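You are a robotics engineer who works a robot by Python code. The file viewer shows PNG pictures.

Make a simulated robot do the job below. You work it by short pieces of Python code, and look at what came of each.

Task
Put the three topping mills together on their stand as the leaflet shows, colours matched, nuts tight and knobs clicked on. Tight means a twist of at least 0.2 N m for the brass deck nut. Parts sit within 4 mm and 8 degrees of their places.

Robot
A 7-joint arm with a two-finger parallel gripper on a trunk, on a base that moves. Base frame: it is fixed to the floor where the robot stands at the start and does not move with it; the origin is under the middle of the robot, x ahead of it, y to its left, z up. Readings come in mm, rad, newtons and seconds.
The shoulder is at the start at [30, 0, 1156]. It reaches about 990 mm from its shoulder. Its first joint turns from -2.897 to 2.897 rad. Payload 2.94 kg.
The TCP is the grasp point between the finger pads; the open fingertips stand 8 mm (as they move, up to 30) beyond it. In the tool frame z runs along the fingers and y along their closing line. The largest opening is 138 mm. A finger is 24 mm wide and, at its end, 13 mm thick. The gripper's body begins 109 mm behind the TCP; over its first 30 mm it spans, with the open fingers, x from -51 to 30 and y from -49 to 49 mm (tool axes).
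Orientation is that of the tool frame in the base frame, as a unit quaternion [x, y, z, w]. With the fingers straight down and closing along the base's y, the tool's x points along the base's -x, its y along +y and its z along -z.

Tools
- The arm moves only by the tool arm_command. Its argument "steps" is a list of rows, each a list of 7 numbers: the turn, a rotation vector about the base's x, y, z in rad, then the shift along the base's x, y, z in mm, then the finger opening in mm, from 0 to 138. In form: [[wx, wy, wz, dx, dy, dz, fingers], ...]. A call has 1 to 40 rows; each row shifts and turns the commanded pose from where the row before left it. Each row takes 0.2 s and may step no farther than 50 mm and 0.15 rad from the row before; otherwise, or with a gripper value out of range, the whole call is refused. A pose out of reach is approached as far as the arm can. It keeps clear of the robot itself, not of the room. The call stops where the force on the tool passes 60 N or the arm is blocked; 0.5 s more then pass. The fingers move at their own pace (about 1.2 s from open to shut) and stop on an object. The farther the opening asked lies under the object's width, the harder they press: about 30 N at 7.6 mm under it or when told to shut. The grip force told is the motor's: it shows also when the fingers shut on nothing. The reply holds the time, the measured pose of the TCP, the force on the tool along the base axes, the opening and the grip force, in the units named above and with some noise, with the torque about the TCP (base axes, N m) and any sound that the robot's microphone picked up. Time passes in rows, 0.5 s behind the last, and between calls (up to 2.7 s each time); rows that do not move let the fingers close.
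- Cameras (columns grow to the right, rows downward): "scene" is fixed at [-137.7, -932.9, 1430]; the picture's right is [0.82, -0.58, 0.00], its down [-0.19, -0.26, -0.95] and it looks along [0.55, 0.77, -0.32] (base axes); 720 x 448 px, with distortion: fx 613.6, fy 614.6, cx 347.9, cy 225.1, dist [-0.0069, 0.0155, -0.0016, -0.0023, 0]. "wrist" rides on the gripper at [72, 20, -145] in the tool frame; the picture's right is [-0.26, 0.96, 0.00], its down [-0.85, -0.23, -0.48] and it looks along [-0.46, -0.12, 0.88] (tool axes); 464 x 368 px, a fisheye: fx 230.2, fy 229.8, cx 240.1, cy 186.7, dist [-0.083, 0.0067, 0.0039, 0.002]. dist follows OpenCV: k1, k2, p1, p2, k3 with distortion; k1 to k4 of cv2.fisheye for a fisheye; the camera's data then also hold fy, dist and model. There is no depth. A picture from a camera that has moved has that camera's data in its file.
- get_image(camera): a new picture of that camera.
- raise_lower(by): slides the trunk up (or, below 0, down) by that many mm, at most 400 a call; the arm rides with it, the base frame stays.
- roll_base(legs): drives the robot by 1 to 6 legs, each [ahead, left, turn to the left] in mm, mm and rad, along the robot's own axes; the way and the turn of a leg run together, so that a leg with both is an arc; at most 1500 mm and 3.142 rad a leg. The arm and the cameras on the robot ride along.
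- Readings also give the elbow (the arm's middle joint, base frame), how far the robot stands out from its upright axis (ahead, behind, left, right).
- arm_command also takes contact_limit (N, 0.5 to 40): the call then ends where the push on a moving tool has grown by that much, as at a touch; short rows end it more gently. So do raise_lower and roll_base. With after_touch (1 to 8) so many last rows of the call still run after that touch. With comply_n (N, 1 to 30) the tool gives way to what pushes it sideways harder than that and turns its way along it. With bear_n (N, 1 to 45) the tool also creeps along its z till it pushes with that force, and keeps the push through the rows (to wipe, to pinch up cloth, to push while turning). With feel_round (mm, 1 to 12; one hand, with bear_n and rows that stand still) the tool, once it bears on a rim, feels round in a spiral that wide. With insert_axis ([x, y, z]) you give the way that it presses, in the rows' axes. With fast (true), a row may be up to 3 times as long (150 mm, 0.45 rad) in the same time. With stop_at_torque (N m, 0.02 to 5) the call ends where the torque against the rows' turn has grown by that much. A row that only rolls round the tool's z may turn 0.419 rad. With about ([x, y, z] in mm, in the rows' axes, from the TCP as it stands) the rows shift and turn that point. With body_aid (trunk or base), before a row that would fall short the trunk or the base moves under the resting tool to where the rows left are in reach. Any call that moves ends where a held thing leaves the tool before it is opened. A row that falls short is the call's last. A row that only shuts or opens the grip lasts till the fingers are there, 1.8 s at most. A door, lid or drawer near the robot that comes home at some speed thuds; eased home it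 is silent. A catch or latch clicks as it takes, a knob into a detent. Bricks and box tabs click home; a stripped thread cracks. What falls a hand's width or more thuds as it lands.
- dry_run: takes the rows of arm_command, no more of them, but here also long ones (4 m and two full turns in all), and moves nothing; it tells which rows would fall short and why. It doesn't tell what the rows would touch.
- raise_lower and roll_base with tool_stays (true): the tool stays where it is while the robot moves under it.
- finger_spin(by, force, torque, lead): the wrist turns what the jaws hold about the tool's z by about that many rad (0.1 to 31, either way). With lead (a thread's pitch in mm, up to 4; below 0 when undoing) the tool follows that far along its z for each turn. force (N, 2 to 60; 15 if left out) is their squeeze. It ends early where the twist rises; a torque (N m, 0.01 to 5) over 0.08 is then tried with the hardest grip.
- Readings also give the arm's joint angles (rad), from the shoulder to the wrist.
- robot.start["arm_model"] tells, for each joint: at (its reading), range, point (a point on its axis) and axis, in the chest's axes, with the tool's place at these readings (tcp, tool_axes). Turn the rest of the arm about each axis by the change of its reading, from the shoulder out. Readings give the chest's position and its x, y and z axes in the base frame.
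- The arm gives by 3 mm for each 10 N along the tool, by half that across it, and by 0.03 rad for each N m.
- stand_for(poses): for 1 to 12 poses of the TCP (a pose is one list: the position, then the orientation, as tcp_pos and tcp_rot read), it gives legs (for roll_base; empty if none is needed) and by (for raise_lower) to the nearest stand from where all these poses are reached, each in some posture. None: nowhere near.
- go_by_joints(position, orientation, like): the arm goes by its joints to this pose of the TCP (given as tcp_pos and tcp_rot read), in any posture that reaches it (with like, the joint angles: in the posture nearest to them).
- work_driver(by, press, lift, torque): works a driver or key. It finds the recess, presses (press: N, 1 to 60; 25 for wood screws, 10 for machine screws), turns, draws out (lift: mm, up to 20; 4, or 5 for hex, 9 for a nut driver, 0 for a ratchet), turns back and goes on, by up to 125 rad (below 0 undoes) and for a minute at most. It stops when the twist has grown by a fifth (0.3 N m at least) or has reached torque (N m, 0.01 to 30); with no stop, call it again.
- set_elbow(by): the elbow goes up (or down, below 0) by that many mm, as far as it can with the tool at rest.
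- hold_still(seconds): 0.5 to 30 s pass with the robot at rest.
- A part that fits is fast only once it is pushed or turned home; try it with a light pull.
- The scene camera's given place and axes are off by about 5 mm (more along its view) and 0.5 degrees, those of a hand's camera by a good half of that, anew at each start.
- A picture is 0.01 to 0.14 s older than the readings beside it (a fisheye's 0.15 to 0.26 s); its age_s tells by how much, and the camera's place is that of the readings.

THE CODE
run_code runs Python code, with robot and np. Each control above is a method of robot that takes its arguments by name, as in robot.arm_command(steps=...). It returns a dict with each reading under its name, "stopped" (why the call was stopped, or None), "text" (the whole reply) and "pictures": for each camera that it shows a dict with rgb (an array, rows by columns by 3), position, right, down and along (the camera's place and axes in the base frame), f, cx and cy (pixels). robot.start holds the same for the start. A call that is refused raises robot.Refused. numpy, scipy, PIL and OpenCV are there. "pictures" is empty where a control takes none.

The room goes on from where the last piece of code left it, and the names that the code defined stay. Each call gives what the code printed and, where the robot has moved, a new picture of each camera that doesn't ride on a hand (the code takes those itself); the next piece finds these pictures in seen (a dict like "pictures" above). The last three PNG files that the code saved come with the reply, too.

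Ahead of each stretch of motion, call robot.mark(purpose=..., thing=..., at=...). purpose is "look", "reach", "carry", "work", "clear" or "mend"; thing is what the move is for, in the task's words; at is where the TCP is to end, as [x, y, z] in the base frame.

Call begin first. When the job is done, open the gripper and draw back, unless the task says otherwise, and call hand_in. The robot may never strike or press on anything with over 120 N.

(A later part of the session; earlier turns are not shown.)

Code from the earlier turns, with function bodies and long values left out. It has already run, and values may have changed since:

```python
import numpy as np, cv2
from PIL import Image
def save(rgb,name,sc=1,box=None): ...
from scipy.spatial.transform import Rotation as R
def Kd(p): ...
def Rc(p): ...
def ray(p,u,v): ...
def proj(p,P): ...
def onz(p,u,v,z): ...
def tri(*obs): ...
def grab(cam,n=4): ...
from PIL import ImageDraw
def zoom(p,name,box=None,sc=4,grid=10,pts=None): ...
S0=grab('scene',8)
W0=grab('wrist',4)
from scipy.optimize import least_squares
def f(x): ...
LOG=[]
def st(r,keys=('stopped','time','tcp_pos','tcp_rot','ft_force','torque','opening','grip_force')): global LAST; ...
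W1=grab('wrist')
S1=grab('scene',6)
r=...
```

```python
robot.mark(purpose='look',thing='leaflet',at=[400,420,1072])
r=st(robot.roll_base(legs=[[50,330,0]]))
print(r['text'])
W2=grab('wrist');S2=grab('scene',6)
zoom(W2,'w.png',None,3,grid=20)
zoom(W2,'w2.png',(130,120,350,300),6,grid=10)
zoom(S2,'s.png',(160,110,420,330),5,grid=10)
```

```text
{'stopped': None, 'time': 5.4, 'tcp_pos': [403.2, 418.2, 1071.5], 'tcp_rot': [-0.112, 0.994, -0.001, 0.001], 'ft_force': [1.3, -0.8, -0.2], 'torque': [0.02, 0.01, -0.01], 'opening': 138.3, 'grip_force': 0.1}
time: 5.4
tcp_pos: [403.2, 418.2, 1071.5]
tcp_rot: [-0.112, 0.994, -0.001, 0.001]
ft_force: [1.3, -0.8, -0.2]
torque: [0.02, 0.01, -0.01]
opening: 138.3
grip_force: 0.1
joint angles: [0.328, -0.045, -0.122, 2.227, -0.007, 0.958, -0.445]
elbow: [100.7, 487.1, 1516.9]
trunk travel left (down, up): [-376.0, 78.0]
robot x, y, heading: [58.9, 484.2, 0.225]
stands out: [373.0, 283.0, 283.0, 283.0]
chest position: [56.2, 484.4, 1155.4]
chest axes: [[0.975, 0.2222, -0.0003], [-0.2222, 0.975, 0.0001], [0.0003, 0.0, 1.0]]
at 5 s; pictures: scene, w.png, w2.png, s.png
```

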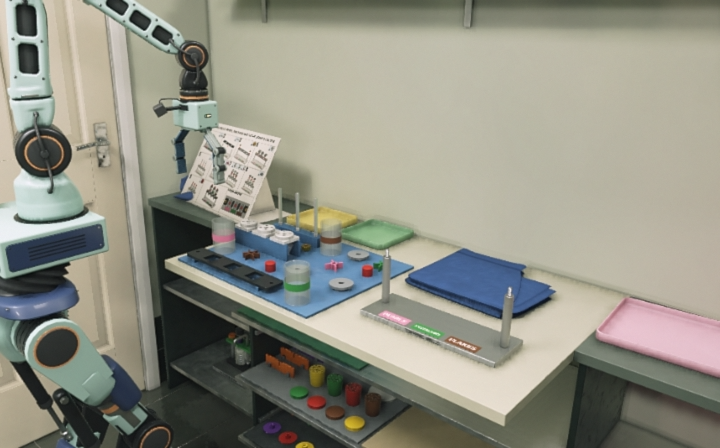

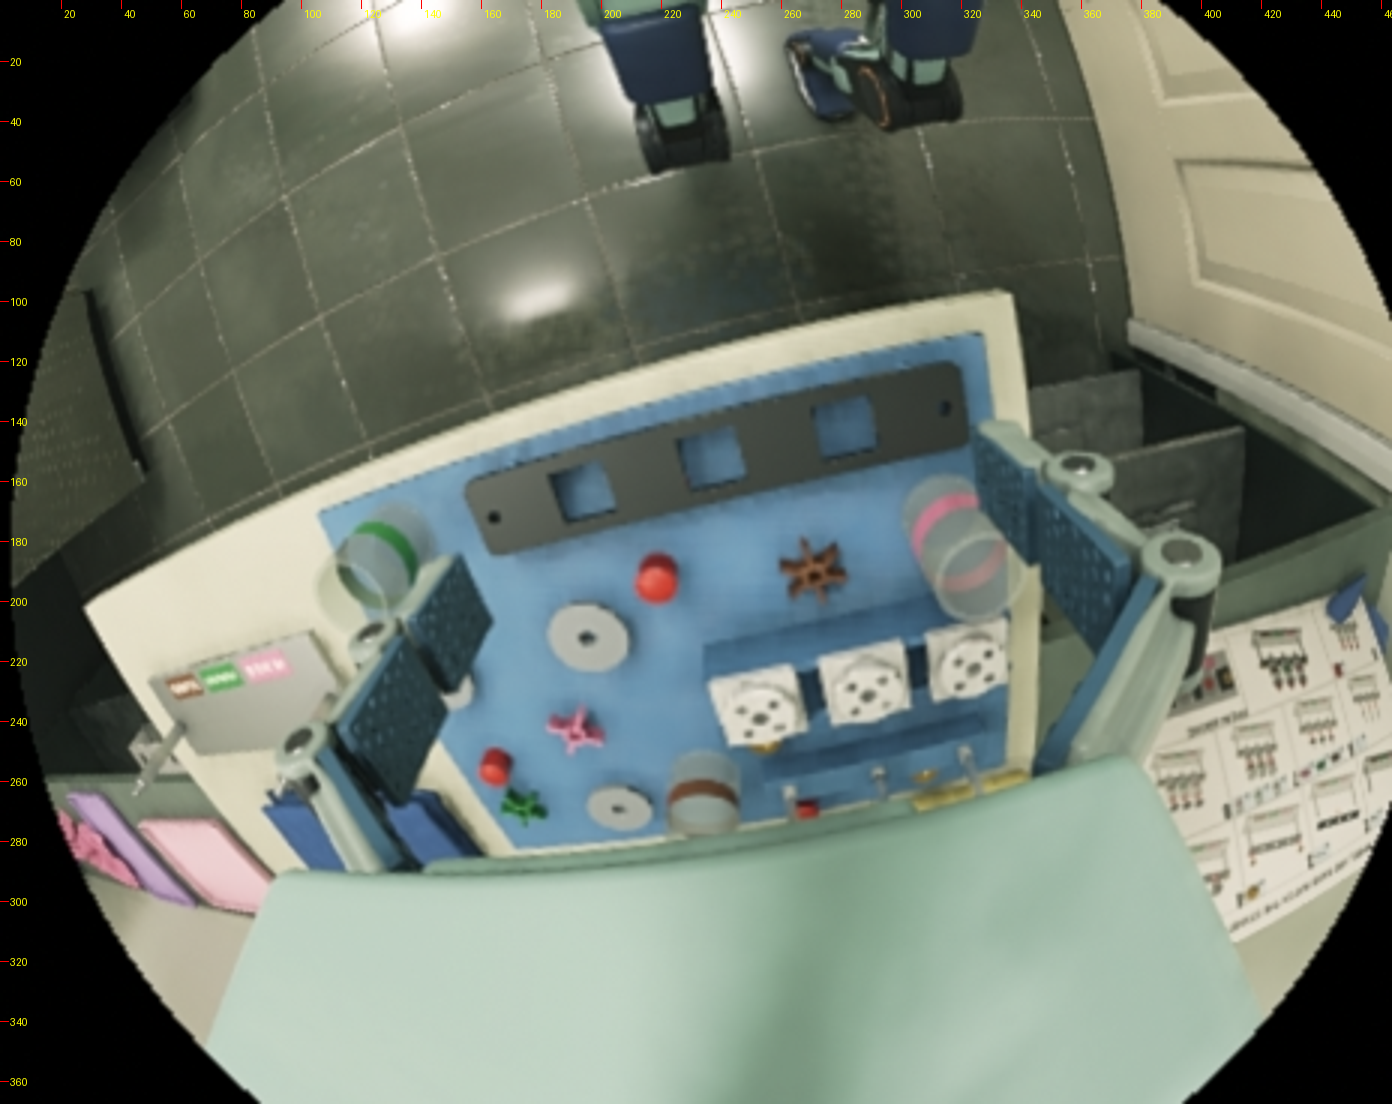

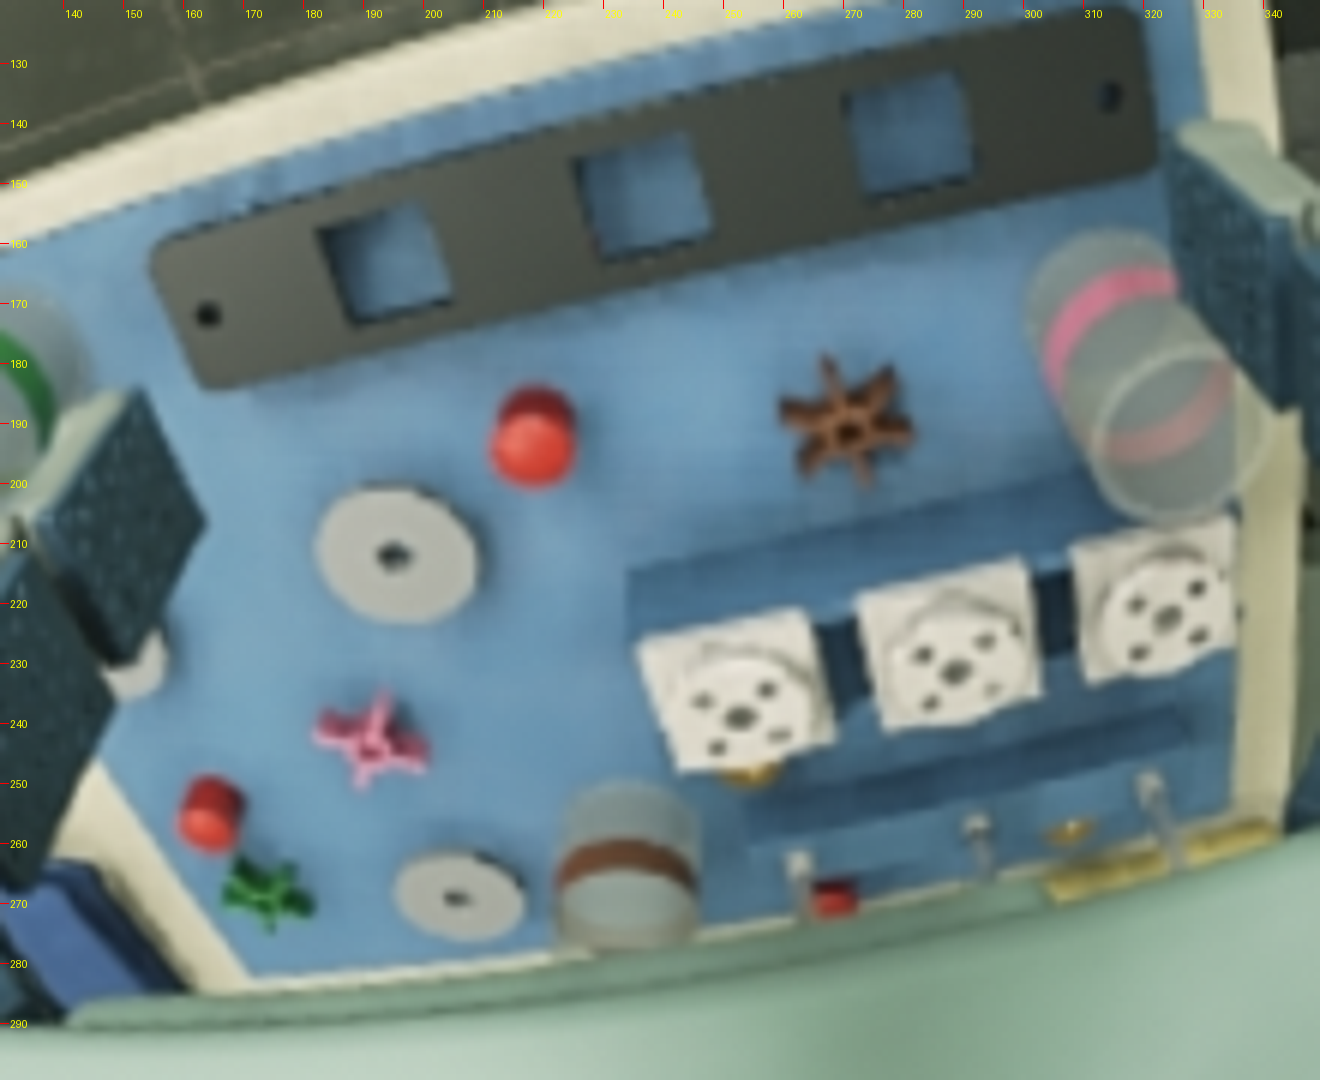

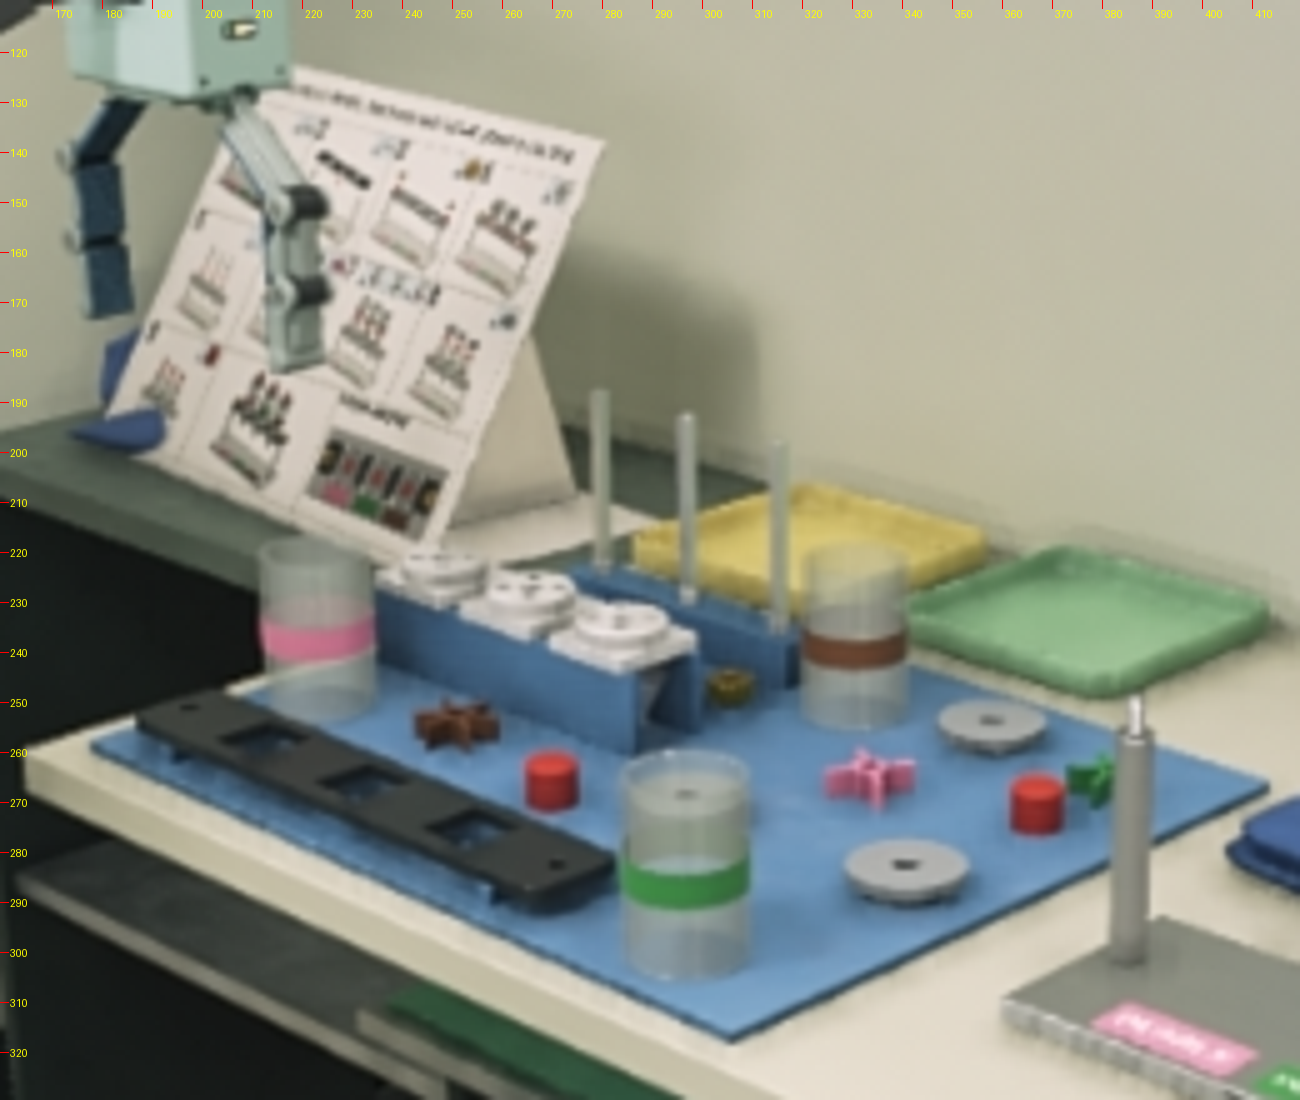

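```python
PICS={'S':S2,'W0':W0,'W1':W1,'W2':W2}
OBS={
'deckR':{'W2':(164.2,172.0),'S':(270.9,282.3),'W0':(416.3,161.7)},
'deckL':{'W2':(314.7,135.7),'S':(197.3,251.1),'W1':(429.2,135.5)},
'lidmid':{'W2':(195.2,212.2),'S':(296.7,268.3),'W1':(343.7,197.7),'W0':(422.5,190.2)},
'lidfar':{'W2':(205.7,269.3),'S':(357.7,253.5),'W1':(327.2,257.3),'W0':(410.3,239)},
'lidnear':{'S':(340.7,282.3),'W1':(285.7,216.7)},
'pink':{'W2':(191.5,244),'S':(333.5,263.3),'W1':(326.8,231.5)},
'red1':{'W2':(218.3,194.2),'S':(269.7,261.9)},
'red2':{'W2':(164.5,257.2),'S':(366.9,266.5),'W1':(292.3,250.7)},
'h1':{'W2':(252.8,239.2),'S':(283.7,233.7)},
'h2':{'W2':(288.7,231.3),'W1':(411.8,210.2)},
'h3':{'W2':(324,222.7),'W1':(429.5,202)},
'matFR':{'W2':(171.2,282.5),'S':(413.5,266.7)},
'matNR':{'W2':(105.8,170.8),'S':(305.9,317.3),'W1':(247.8,150.2)},
'matNL':{'W2':(327.2,110.5),'S':(177.5,258.5),'W1':(433.2,117.2)},
'standFL':{'W2':(102.5,210.5),'S':(360,309.3),'W1':(226,200.7),'W0':(346.3,215.3)},
'standFR':{'W2':(48.8,225.5),'S':(494,362.5),'W0':(227.5,264.5)},
'table':{'W2':(27.5,201.8),'S':(504,415),'W1':(76,196),'W0':(178,243)},
'leafTR':{'W2':(411.2,313.2),'S':(280.7,137.9)},
'leafBR':{'W1':(438,204.5),'S':(243,225)},
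}
CAL={'w':np.zeros(6),'s':np.zeros(6)}
def cor(p,d=None):
    if p.get('cor'): return p
    if d is None: d=CAL['w'] if p['model']=='fisheye' else CAL['s']
    M=Rc(p); U,_,Vt=np.linalg.svd(M); M=U@Vt
    q=dict(p); q['position']=np.array(p['position'])+M@d[:3]; M2=M@R.from_rotvec(d[3:]).as_matrix()
    q['right'],q['down'],q['along']=M2.T; q['cor']=True; return q
def BA(verbose=True,extra=None):
    names=list(OBS); X0=[tri(*[(cor(PICS[k]),*uv) for k,uv in OBS[n].items()])[0] for n in names]
    def f(x):
        cw,cs=x[:6],x[6:12]; X=x[12:].reshape(-1,3)
        P={k:cor(p,cw if p['model']=='fisheye' else cs) for k,p in PICS.items()}
        r=[cw[:3]/2.0,cw[3:]/0.004,cs[:3]/np.array([5,5,10.]),cs[3:]/0.009]
        for i,n in enumerate(names):
            for k,uv in OBS[n].items(): r.append((proj(P[k],X[i])[0]-uv)/0.5)
        if extra: r.append(extra(cw,cs,dict(zip(names,X))))
        return np.concatenate(r)
    s=least_squares(f,np.concatenate([CAL['w'],CAL['s'],np.ravel(X0)]),loss='soft_l1',x_scale='jac')
    CAL['w'],CAL['s']=s.x[:6],s.x[6:12]; X=dict(zip(names,s.x[12:].reshape(-1,3)))
    if verbose:
        print('cal',CAL['w'].round(4),CAL['s'].round(4))
        for n in names: print(n,X[n].round(1),{k:(proj(cor(PICS[k]),X[n])[0]-uv).round(1).tolist() for k,uv in OBS[n].items()})
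    return X
np.set_printoptions(suppress=True,linewidth=200)
PT=BA()
```

```text
cal [-0.6162  0.291  -0.1398  0.0013 -0.004  -0.0009] [ 1.3485  2.3444 -7.8963 -0.0029  0.0124 -0.0021]
deckR [504.5 261.  819.3] {'W2': [0.0, -0.0], 'S': [0.2, -0.0], 'W0': [0.1, -0.2]}
deckL [440.7 554.1 819.9] {'W2': [-0.0, -0.4], 'S': [0.0, -0.0], 'W1': [-0.0, 0.5]}
lidmid [606.5 310.5 813.6] {'W2': [-0.0, 0.0], 'S': [0.1, 0.0], 'W1': [0.1, -0.0], 'W0': [-0.0, -0.1]}
lidfar [798.9 307.2 811.9] {'W2': [0.1, -0.0], 'S': [-0.0, -0.1], 'W1': [-0.1, -0.1], 'W0': [-0.0, 0.0]}
lidnear [649.3 176.2 812.8] {'S': [-0.1, 0.0], 'W1': [-0.0, 0.1]}
pink [702.9 285.2 812.6] {'W2': [-0.0, 0.2], 'S': [-0.2, 0.2], 'W1': [-0.0, 0.1]}
red1 [558.2 366.7 823.1] {'W2': [-0.1, 0.4], 'S': [-0.4, 0.3]}
red2 [749.6 201.5 820.6] {'W2': [-0.4, 0.8], 'S': [0.1, 0.3], 'W1': [0.5, -0.2]}
h1 [641.7 432.9 865.1] {'W2': [0.0, -0.2], 'S': [0.2, -0.2]}
h2 [623.3 505.2 868.1] {'W2': [-0.0, -0.1], 'W1': [0.0, 0.1]}
h3 [607.8 579.2 867. ] {'W2': [-0.0, -0.4], 'W1': [0.1, 0.6]}
matFR [890.1 179.1 795.5] {'W2': [0.1, -0.5], 'S': [0.2, -0.3]}
matNR [499.5  96.7 796.6] {'W2': [-0.2, -0.6], 'S': [0.1, 0.0], 'W1': [0.2, 0.3]}
matNL [394.4 585.2 798.8] {'W2': [-0.0, -0.2], 'S': [-0.3, -0.1], 'W1': [-0.2, 0.8]}
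standFL [610.   46.7 803.8] {'W2': [-0.1, 0.4], 'S': [-0.4, 0.4], 'W1': [-0.1, 1.0], 'W0': [0.1, -0.5]}
standFR [ 686.6 -278.9  803.3] {'W2': [-0.0, 0.9], 'S': [-0.2, 0.1], 'W0': [-0.1, -0.0]}
table [ 592.4 -386.8  789.7] {'W2': [0.5, 0.0], 'S': [0.2, -0.4], 'W1': [0.1, -0.7], 'W0': [-0.2, -0.2]}
leafTR [ 945.   966.9 1009.7] {'W2': [-0.1, -0.3], 'S': [0.0, -0.3]}
leafBR [670.5 739.1 797.5] {'W1': [0.3, -0.3], 'S': [0.3, -0.0]}
at 5 s; pictures: none, as the robot has not moved
```

```python
cS,cW1,cW2=cor(S2),cor(W1),cor(W2)
def edge(p,A,B,q):
    o,r=ray(p,*q); n=np.cross(A-o,B-o); n/=np.linalg.norm(n); return (n@r)*p['f']
def lf(x):
    o=x[:3]; a=np.array([np.sin(x[3]),-np.cos(x[3]),0]); n=np.array([np.cos(x[3]),np.sin(x[3]),0]); up=n*np.sin(x[4])+np.array([0,0,np.cos(x[4])])
    return o,o+a*x[5],o+up*x[6],o+a*x[5]+up*x[6]
def f(x):
    BL,BR,TL,TR=lf(x)
    r=list((proj(cS,[BL,BR,TL,TR])-np.array([[179,197],[244,225],[211,121],[280.7,137.9]])).ravel()*np.array([.3,.3,.3,.3,1,1,1,1]))
    r+=list(proj(cW2,TR)[0]-(411.2,313.2))+list(proj(cW1,BR)[0]-(438,204.5))
    r+=[edge(cW2,BL,BR,(402.3,209)),edge(cW2,BL,BR,(440,198)),edge(cW2,TL,TR,(455,292)),edge(cW1,BR,TR,(457,272))]
    return r
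r=least_squares(f,[600,1100,800,0.2,0.5,400,280]); print(r.x,np.round(r.fun,1)); LF=lf(r.x); print(np.round(LF))
im=Image.fromarray(W2['rgb']).crop((370,185,464,320)).rotate(180).resize((94*8,135*8),Image.BICUBIC); im.save('w.png')
```

```text
[ 698.25358506 1400.40976442  676.60197794    0.12947054    0.49999497  471.371845    385.86102588] [-0.6  3.4 -0.4  3.9 -0.1 -0.8  0.8 -1.3 -1.2  1.4  1.3 -1.   2.   1.  -4.2  2.5]
[[ 698. 1400.  677.]
 [ 759.  933.  677.]
 [ 882. 1424. 1015.]
 [ 943.  957. 1015.]]
at 5 s; pictures: w.png
```

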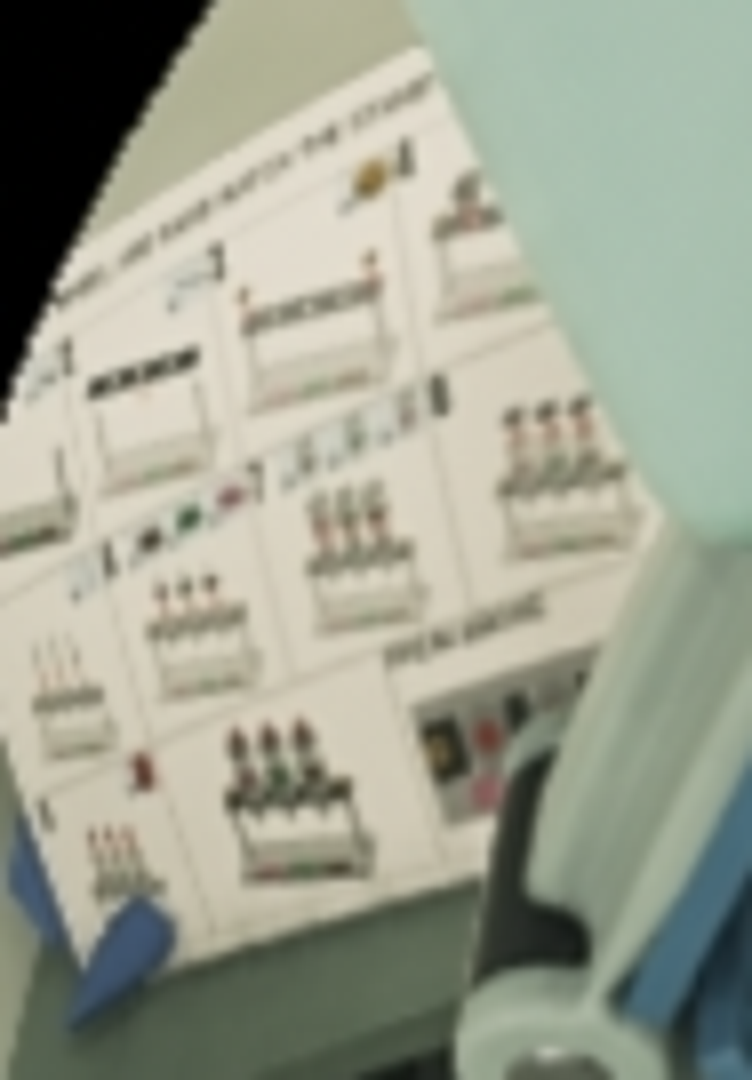

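```python
del OBS['leafBR']; del OBS['leafTR']
zoom(W1,'w.png',(424,190,464,290),10,grid=5)
print(tri((cW1,457.5,204.7),(cW2,402.6,220.4),(cS,226.8,208.5)))
print(tri((cW1,457.5,204.7),(cW2,402.6,220.4)))
print(tri((cW2,402.6,220.4),(cS,226.8,208.5)))
print('nut icon',tri((cW2,464-372/8-.5,320-180/8-.5),(cS,253.8,143.3)))
print('red icon',tri((cW2,464-141/8-.5,320-773/8-.5),(cS,202,180.5)))
print('pink icon',tri((cW2,464-230/8-.5,320-496/8-.5),(cS,227.6,162.6)))
```

```text
(array([676.1, 873. , 815.4]), [1.7, 0.7, 2.1])
(array([675.6, 874. , 814.5]), [0.7, 0.7])
(array([677.7, 874.5, 815. ]), [1.3, 1.3])
nut icon (array([ 789.7,  874.9, 1022. ]), [0.0, 0.0])
red icon (array([ 678.9, 1070.8,  868.2]), [0.9, 0.9])
pink icon (array([738.8, 978. , 943.1]), [0.4, 0.4])
at 5 s; pictures: w.png
```

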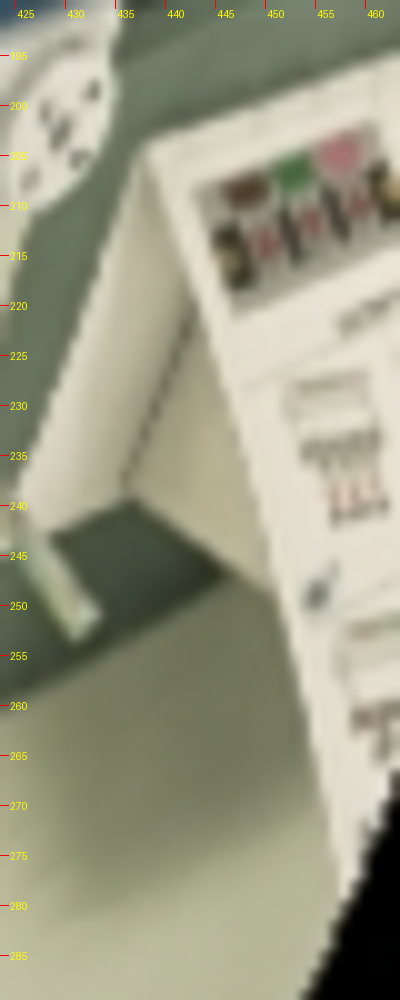

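```python
ya,ti=np.radians(15.24),np.radians(28.47)
_r=np.array([-np.sin(ya),np.cos(ya),0]); _a=np.array([-np.sin(ti)*np.cos(ya),-np.sin(ti)*np.sin(ya),np.cos(ti)]); _d=np.cross(_a,_r)
MR=np.array([_r,_d,_a]).T; MP=np.array([72.1,19.7,-145.3])
print(MR.T.round(4))
def toolpose(p):
    M=Rc(p);U,_,Vt=np.linalg.svd(M); Rt=U@Vt@MR.T
    return np.array(p['position'])-Rt@MP, Rt
def pose():
    return toolpose(robot.get_image(camera='wrist')['pictures']['wrist'])
for p in (W0,W1,W2):
    a,b=toolpose(p); print(a.round(1),R.from_matrix(b).as_quat().round(4))
def Rdown(yaw):  # yaw 0: tool x = -base x
    return R.from_euler('z',yaw).as_matrix()@np.diag([-1.,1,-1])
def yawof(Rt): return np.arctan2(-Rt[1,0],-Rt[0,0])
OPEN=[138.]
def plan(p0,R0,wps,open0,vmax=45,wmax=0.14,blend=40,nmin=2):
    """wps: list of (pos,Rot or None,opening or None); corner-blended path with eased speed"""
    P=[np.array(p0,float)];Q=[R0];O=[open0]
    for w in wps:
        P.append(np.array(w[0],float)); Q.append(w[1] if len(w)>1 and w[1] is not None else Q[-1]); O.append(w[2] if len(w)>2 and w[2] is not None else O[-1])
    # cumulative rotation vectors relative to start (piecewise)
    L=[max(np.linalg.norm(P[i+1]-P[i])/vmax,R.from_matrix(Q[i+1]@Q[i].T).magnitude()/wmax,1e-3) for i in range(len(P)-1)]
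    S=np.concatenate([[0],np.cumsum(L)])
    from scipy.spatial.transform import Slerp
    sl=Slerp(S,R.from_matrix(np.array(Q)))
    PP=np.array(P)
    def lin(s): return np.array([np.interp(s,S,PP[:,k]) for k in range(3)])
    def pos(s):
        for i in range(1,len(P)-1):
            l0=np.linalg.norm(P[i]-P[i-1]);l1=np.linalg.norm(P[i+1]-P[i])
            if l0<1e-6 or l1<1e-6: continue
            b=min(blend,0.45*l0,0.45*l1); s0=S[i]-L[i-1]*b/l0; s1=S[i]+L[i]*b/l1
            if s0<s<s1:
                t=(s-s0)/(s1-s0); return (1-t)**2*lin(s0)+2*t*(1-t)*P[i]+t*t*lin(s1)
        return lin(s)
    T=S[-1]; n=max(nmin,int(np.ceil(T+(1.6 if T>1.5 else 0.8))))
    while True:
        w=np.ones(n); 
        if n>=4: w[0]=.4;w[1]=.8;w[-1]=.3;w[-2]=min(w[-2],.7)
        elif n>=2: w[-1]=.5
        ss=np.concatenate([[0],np.cumsum(w)])/w.sum()*T; ss[-1]=T
        pp=np.array([pos(s) for s in ss]); rr=sl(np.clip(ss,0,T))
        rows=[list((rr[i+1]*rr[i].inv()).as_rotvec())+list(pp[i+1]-pp[i])+[float(np.interp(ss[i+1],S,O))] for i in range(n)]
        A=np.array(rows)
        if np.linalg.norm(A[:,3:6],axis=1).max()<min(49.5,vmax*1.12) and np.linalg.norm(A[:,:3],axis=1).max()<0.149: break
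        n+=1
    return [[float(x) for x in r] for r in rows]
def go(wps,dry=False,vmax=45,blend=40,tail=0,**kw):
    p0,R0=pose(); rows=plan(p0,R0,wps,OPEN[0],vmax=vmax,blend=blend)
    rows+=[[0,0,0,0,0,0,rows[-1][6]]]*tail
    if dry:
        print(len(rows),robot.dry_run(steps=rows[:40])['text']); return rows
    for i in range(0,len(rows),40):
        r=robot.arm_command(steps=rows[i:i+40],**kw)
        if r['stopped']: break
    OPEN[0]=rows[-1][6]
    st(r); p,Rt=pose(); print('pose',p.round(1),'yaw',round(yawof(Rt),4),'z',Rt[:,2].round(4),'J',r['joint angles']); 
    MOUNT.append(Rt.T@(np.array(r['tcp_pos'])-p))
    return r
MOUNT=[]
def campose(C,head,elev):
    # camera at C, its axis with that heading and elevation, picture 'down' = up
    a=np.array([np.cos(head)*np.cos(elev),np.sin(head)*np.cos(elev),np.sin(elev)]); r=np.array([-np.sin(head),np.cos(head),0]); d=np.cross(a,r)
    Rt=np.array([r,d,a]).T@MR.T; return np.array(C)-Rt@MP,Rt
nL=np.array([-0.870,-0.115,0.480]); cL=np.array([730,950,922.])
pL,RL=campose(cL+nL*225,0.13,np.radians(-12)); print(pL,RL[:,2],'tip clearance',[(pL+RL@np.array([x,y,10])-cL)@nL for x in(-12,12) for y in (-85,85)])
rows=go([(pL,RL,138)],dry=True)
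```

```text
[[-0.2629  0.9648  0.    ]
 [-0.8482 -0.2311 -0.4767]
 [-0.4599 -0.1253  0.8791]]
[ 322.3 -141.1 1072.7] [ 0.0003  1.     -0.0005  0.0008]
[ 425.5   87.3 1072.6] [-0.1127  0.9936 -0.0007 -0.    ]
[ 403.3  418.7 1071.9] [-0.1123  0.9937  0.0006  0.0007]
[691.96326702 944.68873835 992.55339707] [ 0.75432666  0.09861864 -0.64904981] tip clearance [np.float64(50.940876071694625), np.float64(59.87133332111855), np.float64(55.68244853025203), np.float64(64.61290577967597)]
16 every row is in reach
at 5 s; pictures: scene
```

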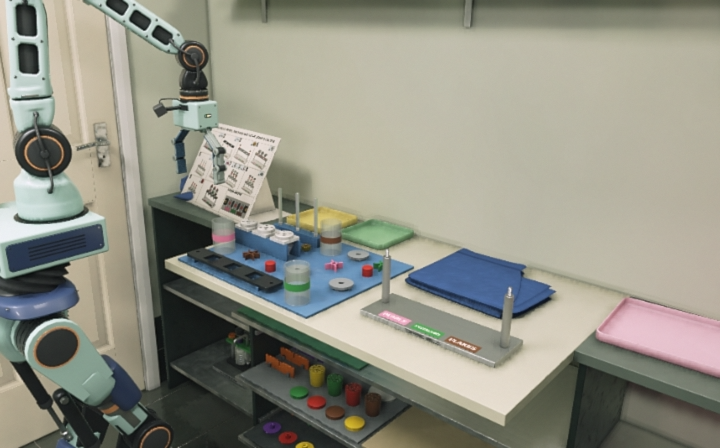

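```python
aL=np.array([0.131,-0.991,0])
pL,RL=campose(cL+aL*70+nL*215,0.13,np.radians(-11))
robot.mark(purpose='look',thing='leaflet',at=pL.tolist())
go([(pL,RL,138)])
L1=grab('wrist',8)
def rect(p,o,a,b,W,H,sc,name=None):
    xs=(np.arange(int(W*sc))+.5)/sc; ys=(np.arange(int(H*sc))+.5)/sc
    X,Y=np.meshgrid(xs,ys); P=np.array(o)+X[...,None]*np.array(a)+Y[...,None]*np.array(b)
    uv=proj(cor(p),P.reshape(-1,3)).reshape(len(ys),len(xs),2).astype(np.float32)
    im=cv2.remap(p['rgb'],uv[...,0],uv[...,1],cv2.INTER_CUBIC)
    if name: Image.fromarray(im).save(name)
    return im
upL=np.cross(nL,aL); upL/=np.linalg.norm(upL); upL*=np.sign(upL[2])
rect(L1,cL-aL*230+upL*180,aL,-upL,460,360,3,'leaf.png')
zoom(L1,'w.png',None,2,grid=20)
```

```text
{'stopped': None, 'time': 8.7, 'tcp_pos': [710.3, 875.9, 989.6], 'tcp_rot': [-0.179, 0.887, -0.031, 0.424], 'ft_force': [-0.4, -0.5, -0.2], 'torque': [0.02, -0.01, 0.0], 'opening': 138.3, 'grip_force': 0.0}
   >> ["joints allow a turn about the tool's z of: [3.665, -4.712]"]
pose [709.6 876.2 991.9] yaw 0.5364 z [ 0.763   0.0949 -0.6395] J [-0.904, 0.88, -0.618, 1.58, -0.862, 0.12, 1.306]
at 9 s; pictures: scene, leaf.png, w.png
```

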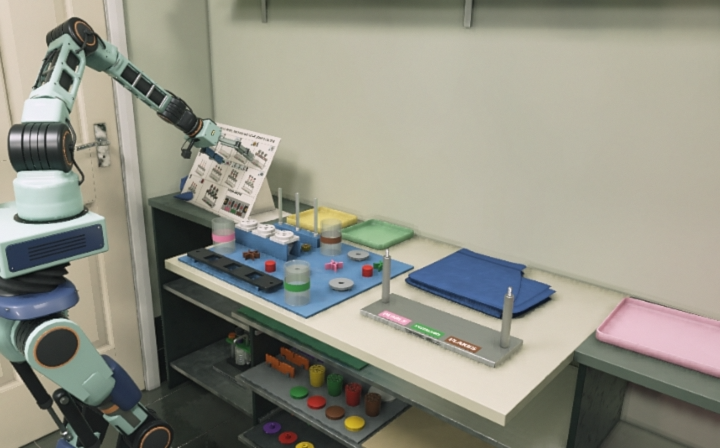

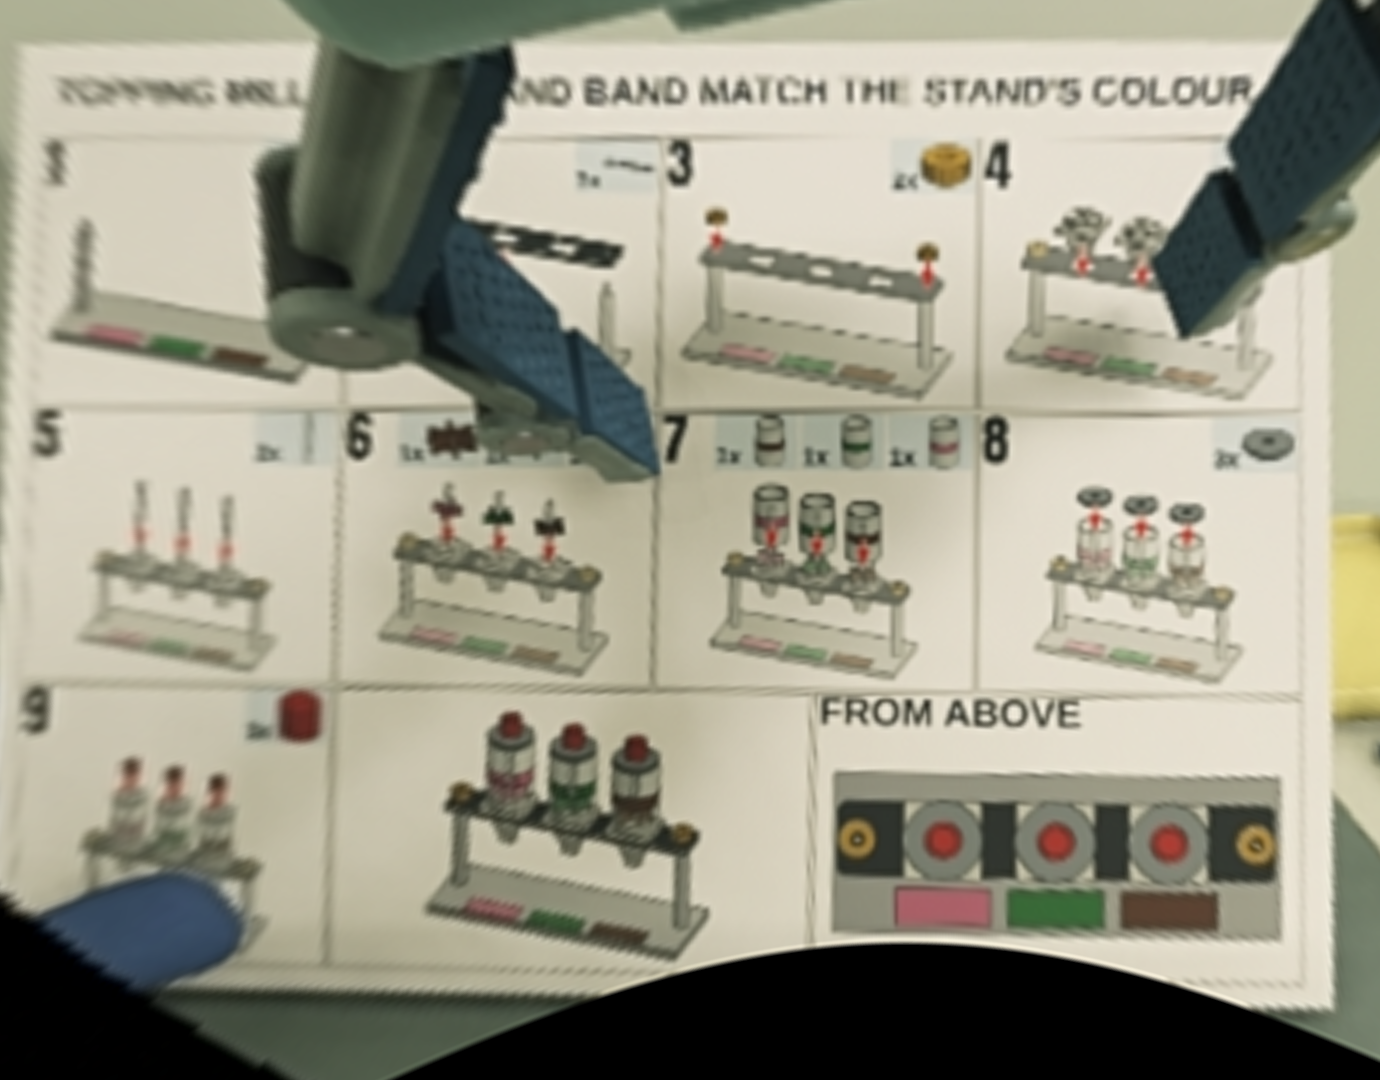

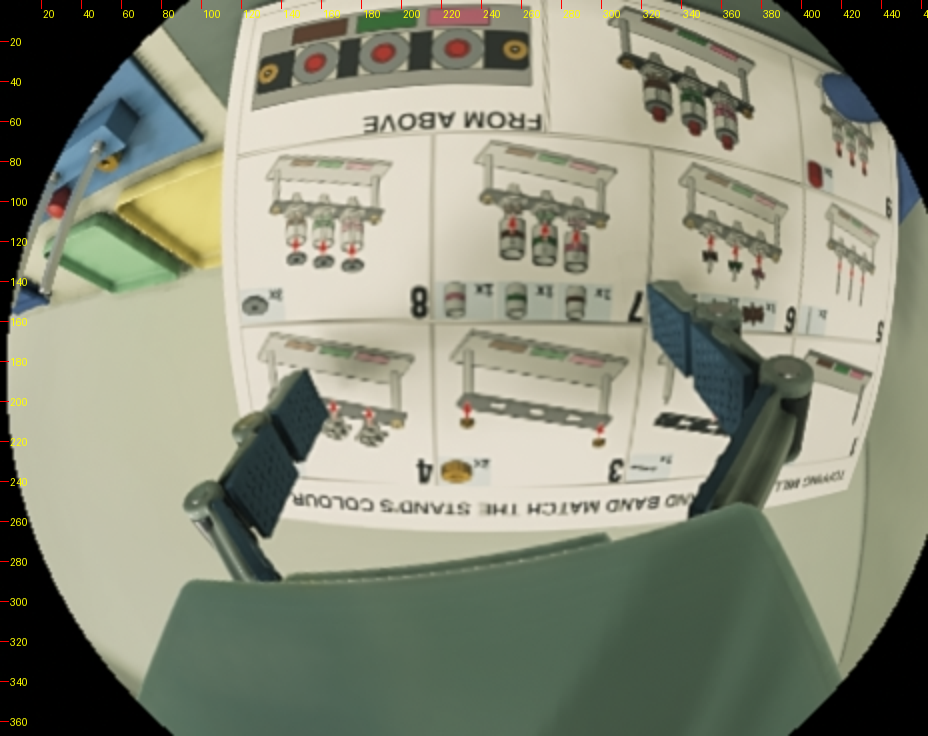

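```python
L1=grab('wrist',16)
def sharp(im,s=3,k=1.2):
    f=im.astype(np.float32); return np.clip(f+k*(f-cv2.GaussianBlur(f,(0,0),s)),0,255).astype(np.uint8)
o=cL-aL*230+upL*180
def panel(x0,y0,W,H,sc): return sharp(rect(L1,o+aL*x0-upL*y0,aL,-upL,W,H,sc),sc*1.3)
Image.fromarray(panel(215,135,225,95,6.5)).save('a.png')
Image.fromarray(np.hstack([panel(135,230,110,95,7),panel(325,45,100,95,7)])).save('b.png')
Image.fromarray(panel(10,135,215,95,6.5)).save('c.png')
```

```text
at 9 s; pictures: a.png, b.png, c.png
```

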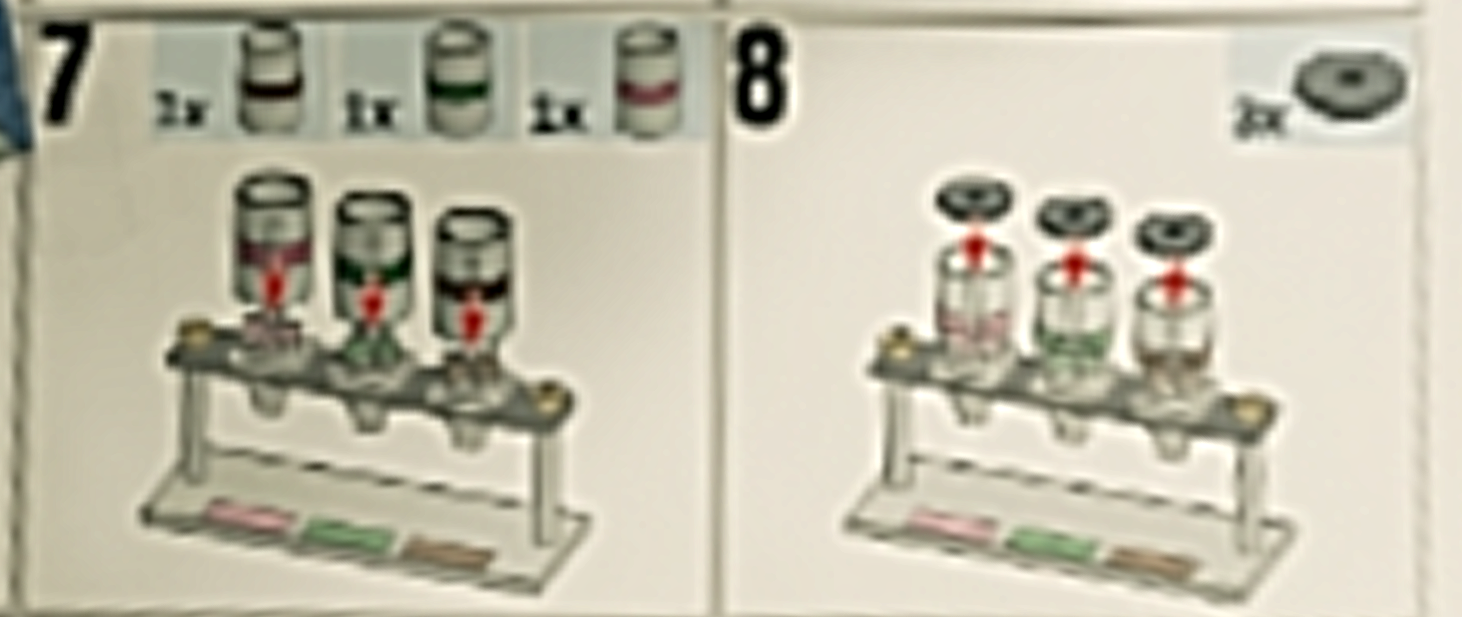

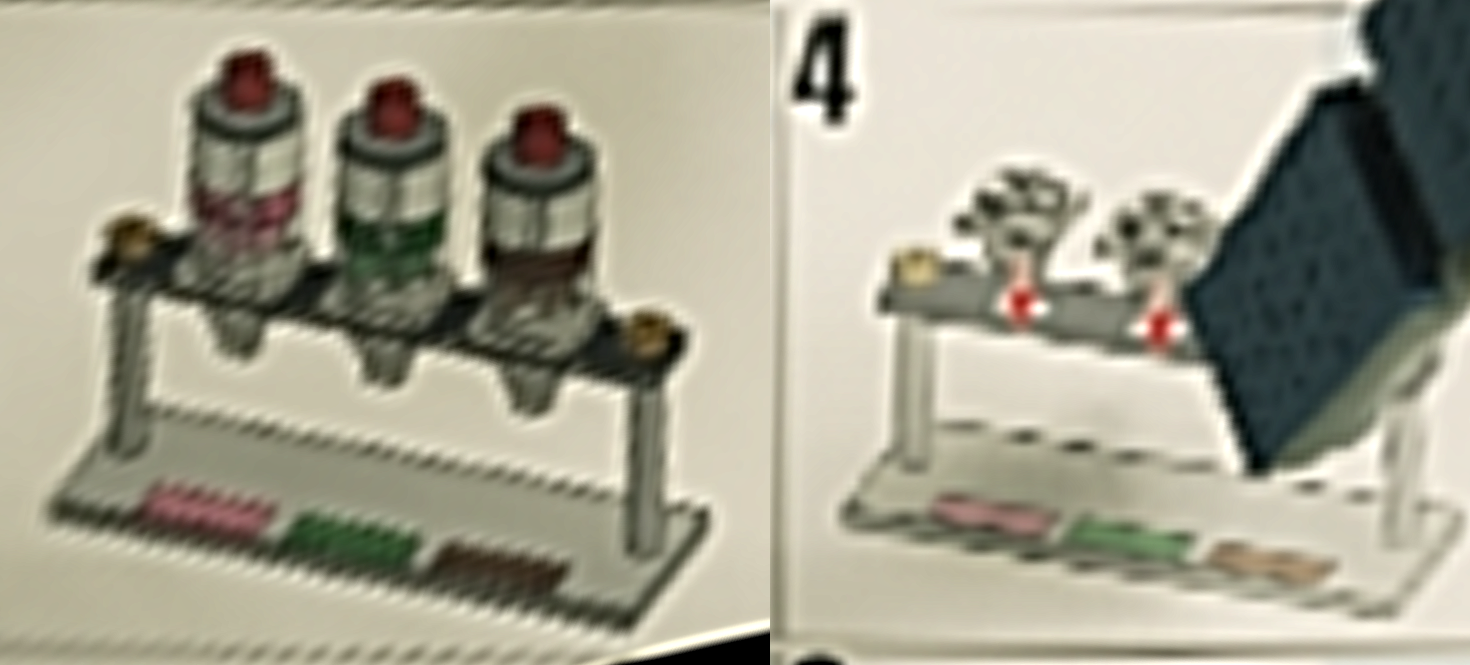

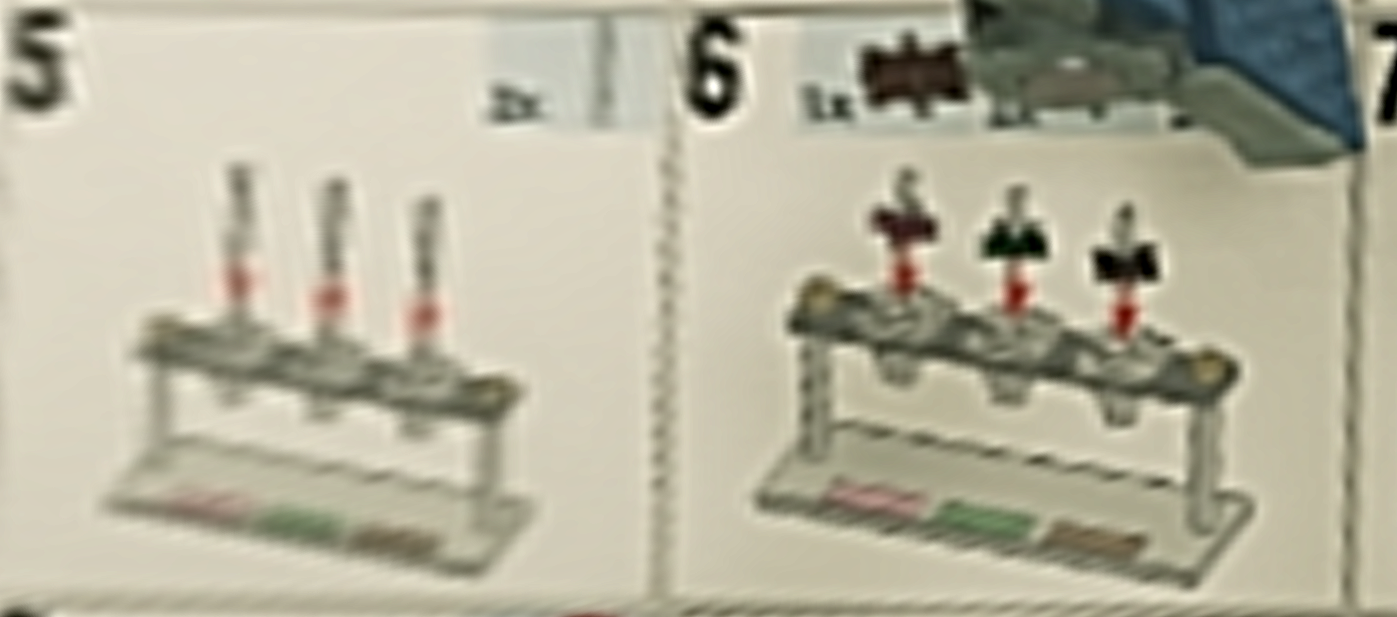

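```python
TH=0.212
U=np.array([np.cos(TH),np.sin(TH),0]);V=np.array([-np.sin(TH),np.cos(TH),0]);Z=np.array([0,0,1.])
def T(u,v,z): return u*U+v*V+z*Z
def uvz(P): P=np.array(P,float); return np.array([P@U,P@V,P[2]])
def RY(a): return Rdown(TH+a)
def top(p,u0,v0,z,hw=60,hh=None,sc=8,name=None,grid=10,marks=(),circ=(),lines=()):
    """view from the robot: u up, v to the left"""
    hh=hh or hw
    im=Image.fromarray(rect(p,T(u0+hh,v0+hw,z),-V,-U,2*hw,2*hh,sc)); d=ImageDraw.Draw(im)
    px=lambda u,v:((v0+hw-v)*sc,(u0+hh-u)*sc)
    for v in range(int(np.ceil((v0-hw)/grid))*grid,int(v0+hw)+1,grid):
        X,_=px(0,v); d.line([X,0,X,8],fill='red'); d.text((X+2,8),str(v),fill='yellow')
    for u in range(int(np.ceil((u0-hh)/grid))*grid,int(u0+hh)+1,grid):
        _,Y=px(u,0); d.line([0,Y,8,Y],fill='red'); d.text((10,Y-5),str(u),fill='yellow')
    for u,v in marks:
        X,Y=px(u,v); d.line([X-6,Y,X+6,Y],fill='cyan'); d.line([X,Y-6,X,Y+6],fill='cyan')
    for u,v,r in circ:
        X,Y=px(u,v); d.ellipse([X-r*sc,Y-r*sc,X+r*sc,Y+r*sc],outline='cyan')
    for L in lines: d.line([c for q in L for c in px(*q)],fill='cyan')
    if name: im.save(name)
    return im
for n in PT: print(n,uvz(PT[n]).round(1))
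top(W2,710,240,819.5,280,220,2.5,'a.png',grid=20)
zoom(S2,'s.png',(365,240,525,360),8,grid=5)
zoom(L1,'w.png',(0,20,120,170),7,grid=10)
```

```text
deckR [548.1 149.  819.3]
deckL [547.5 448.9 819.9]
lidmid [658.3 175.9 813.6]
lidfar [845.6 132.2 811.9]
lidnear [671.8  35.6 812.8]
pink [747.2 130.9 812.6]
red1 [622.9 241.  823.1]
red2 [775.2  39.3 820.6]
h1 [718.4 288.1 865.1]
h2 [715.7 362.7 868.1]
h3 [716.1 438.3 867. ]
matFR [907.8 -12.2 795.5]
matNR [508.7 -10.5 796.6]
matNL [508.7 489.2 798.8]
standFL [606.2 -82.7 803.8]
standFR [ 612.5 -417.2  803.3]
table [ 497.8 -502.7  789.7]
leafTR [1127.3  746.4 1009.7]
leafBR [811.  581.5 797.5]
at 9 s; pictures: a.png, s.png, w.png
```

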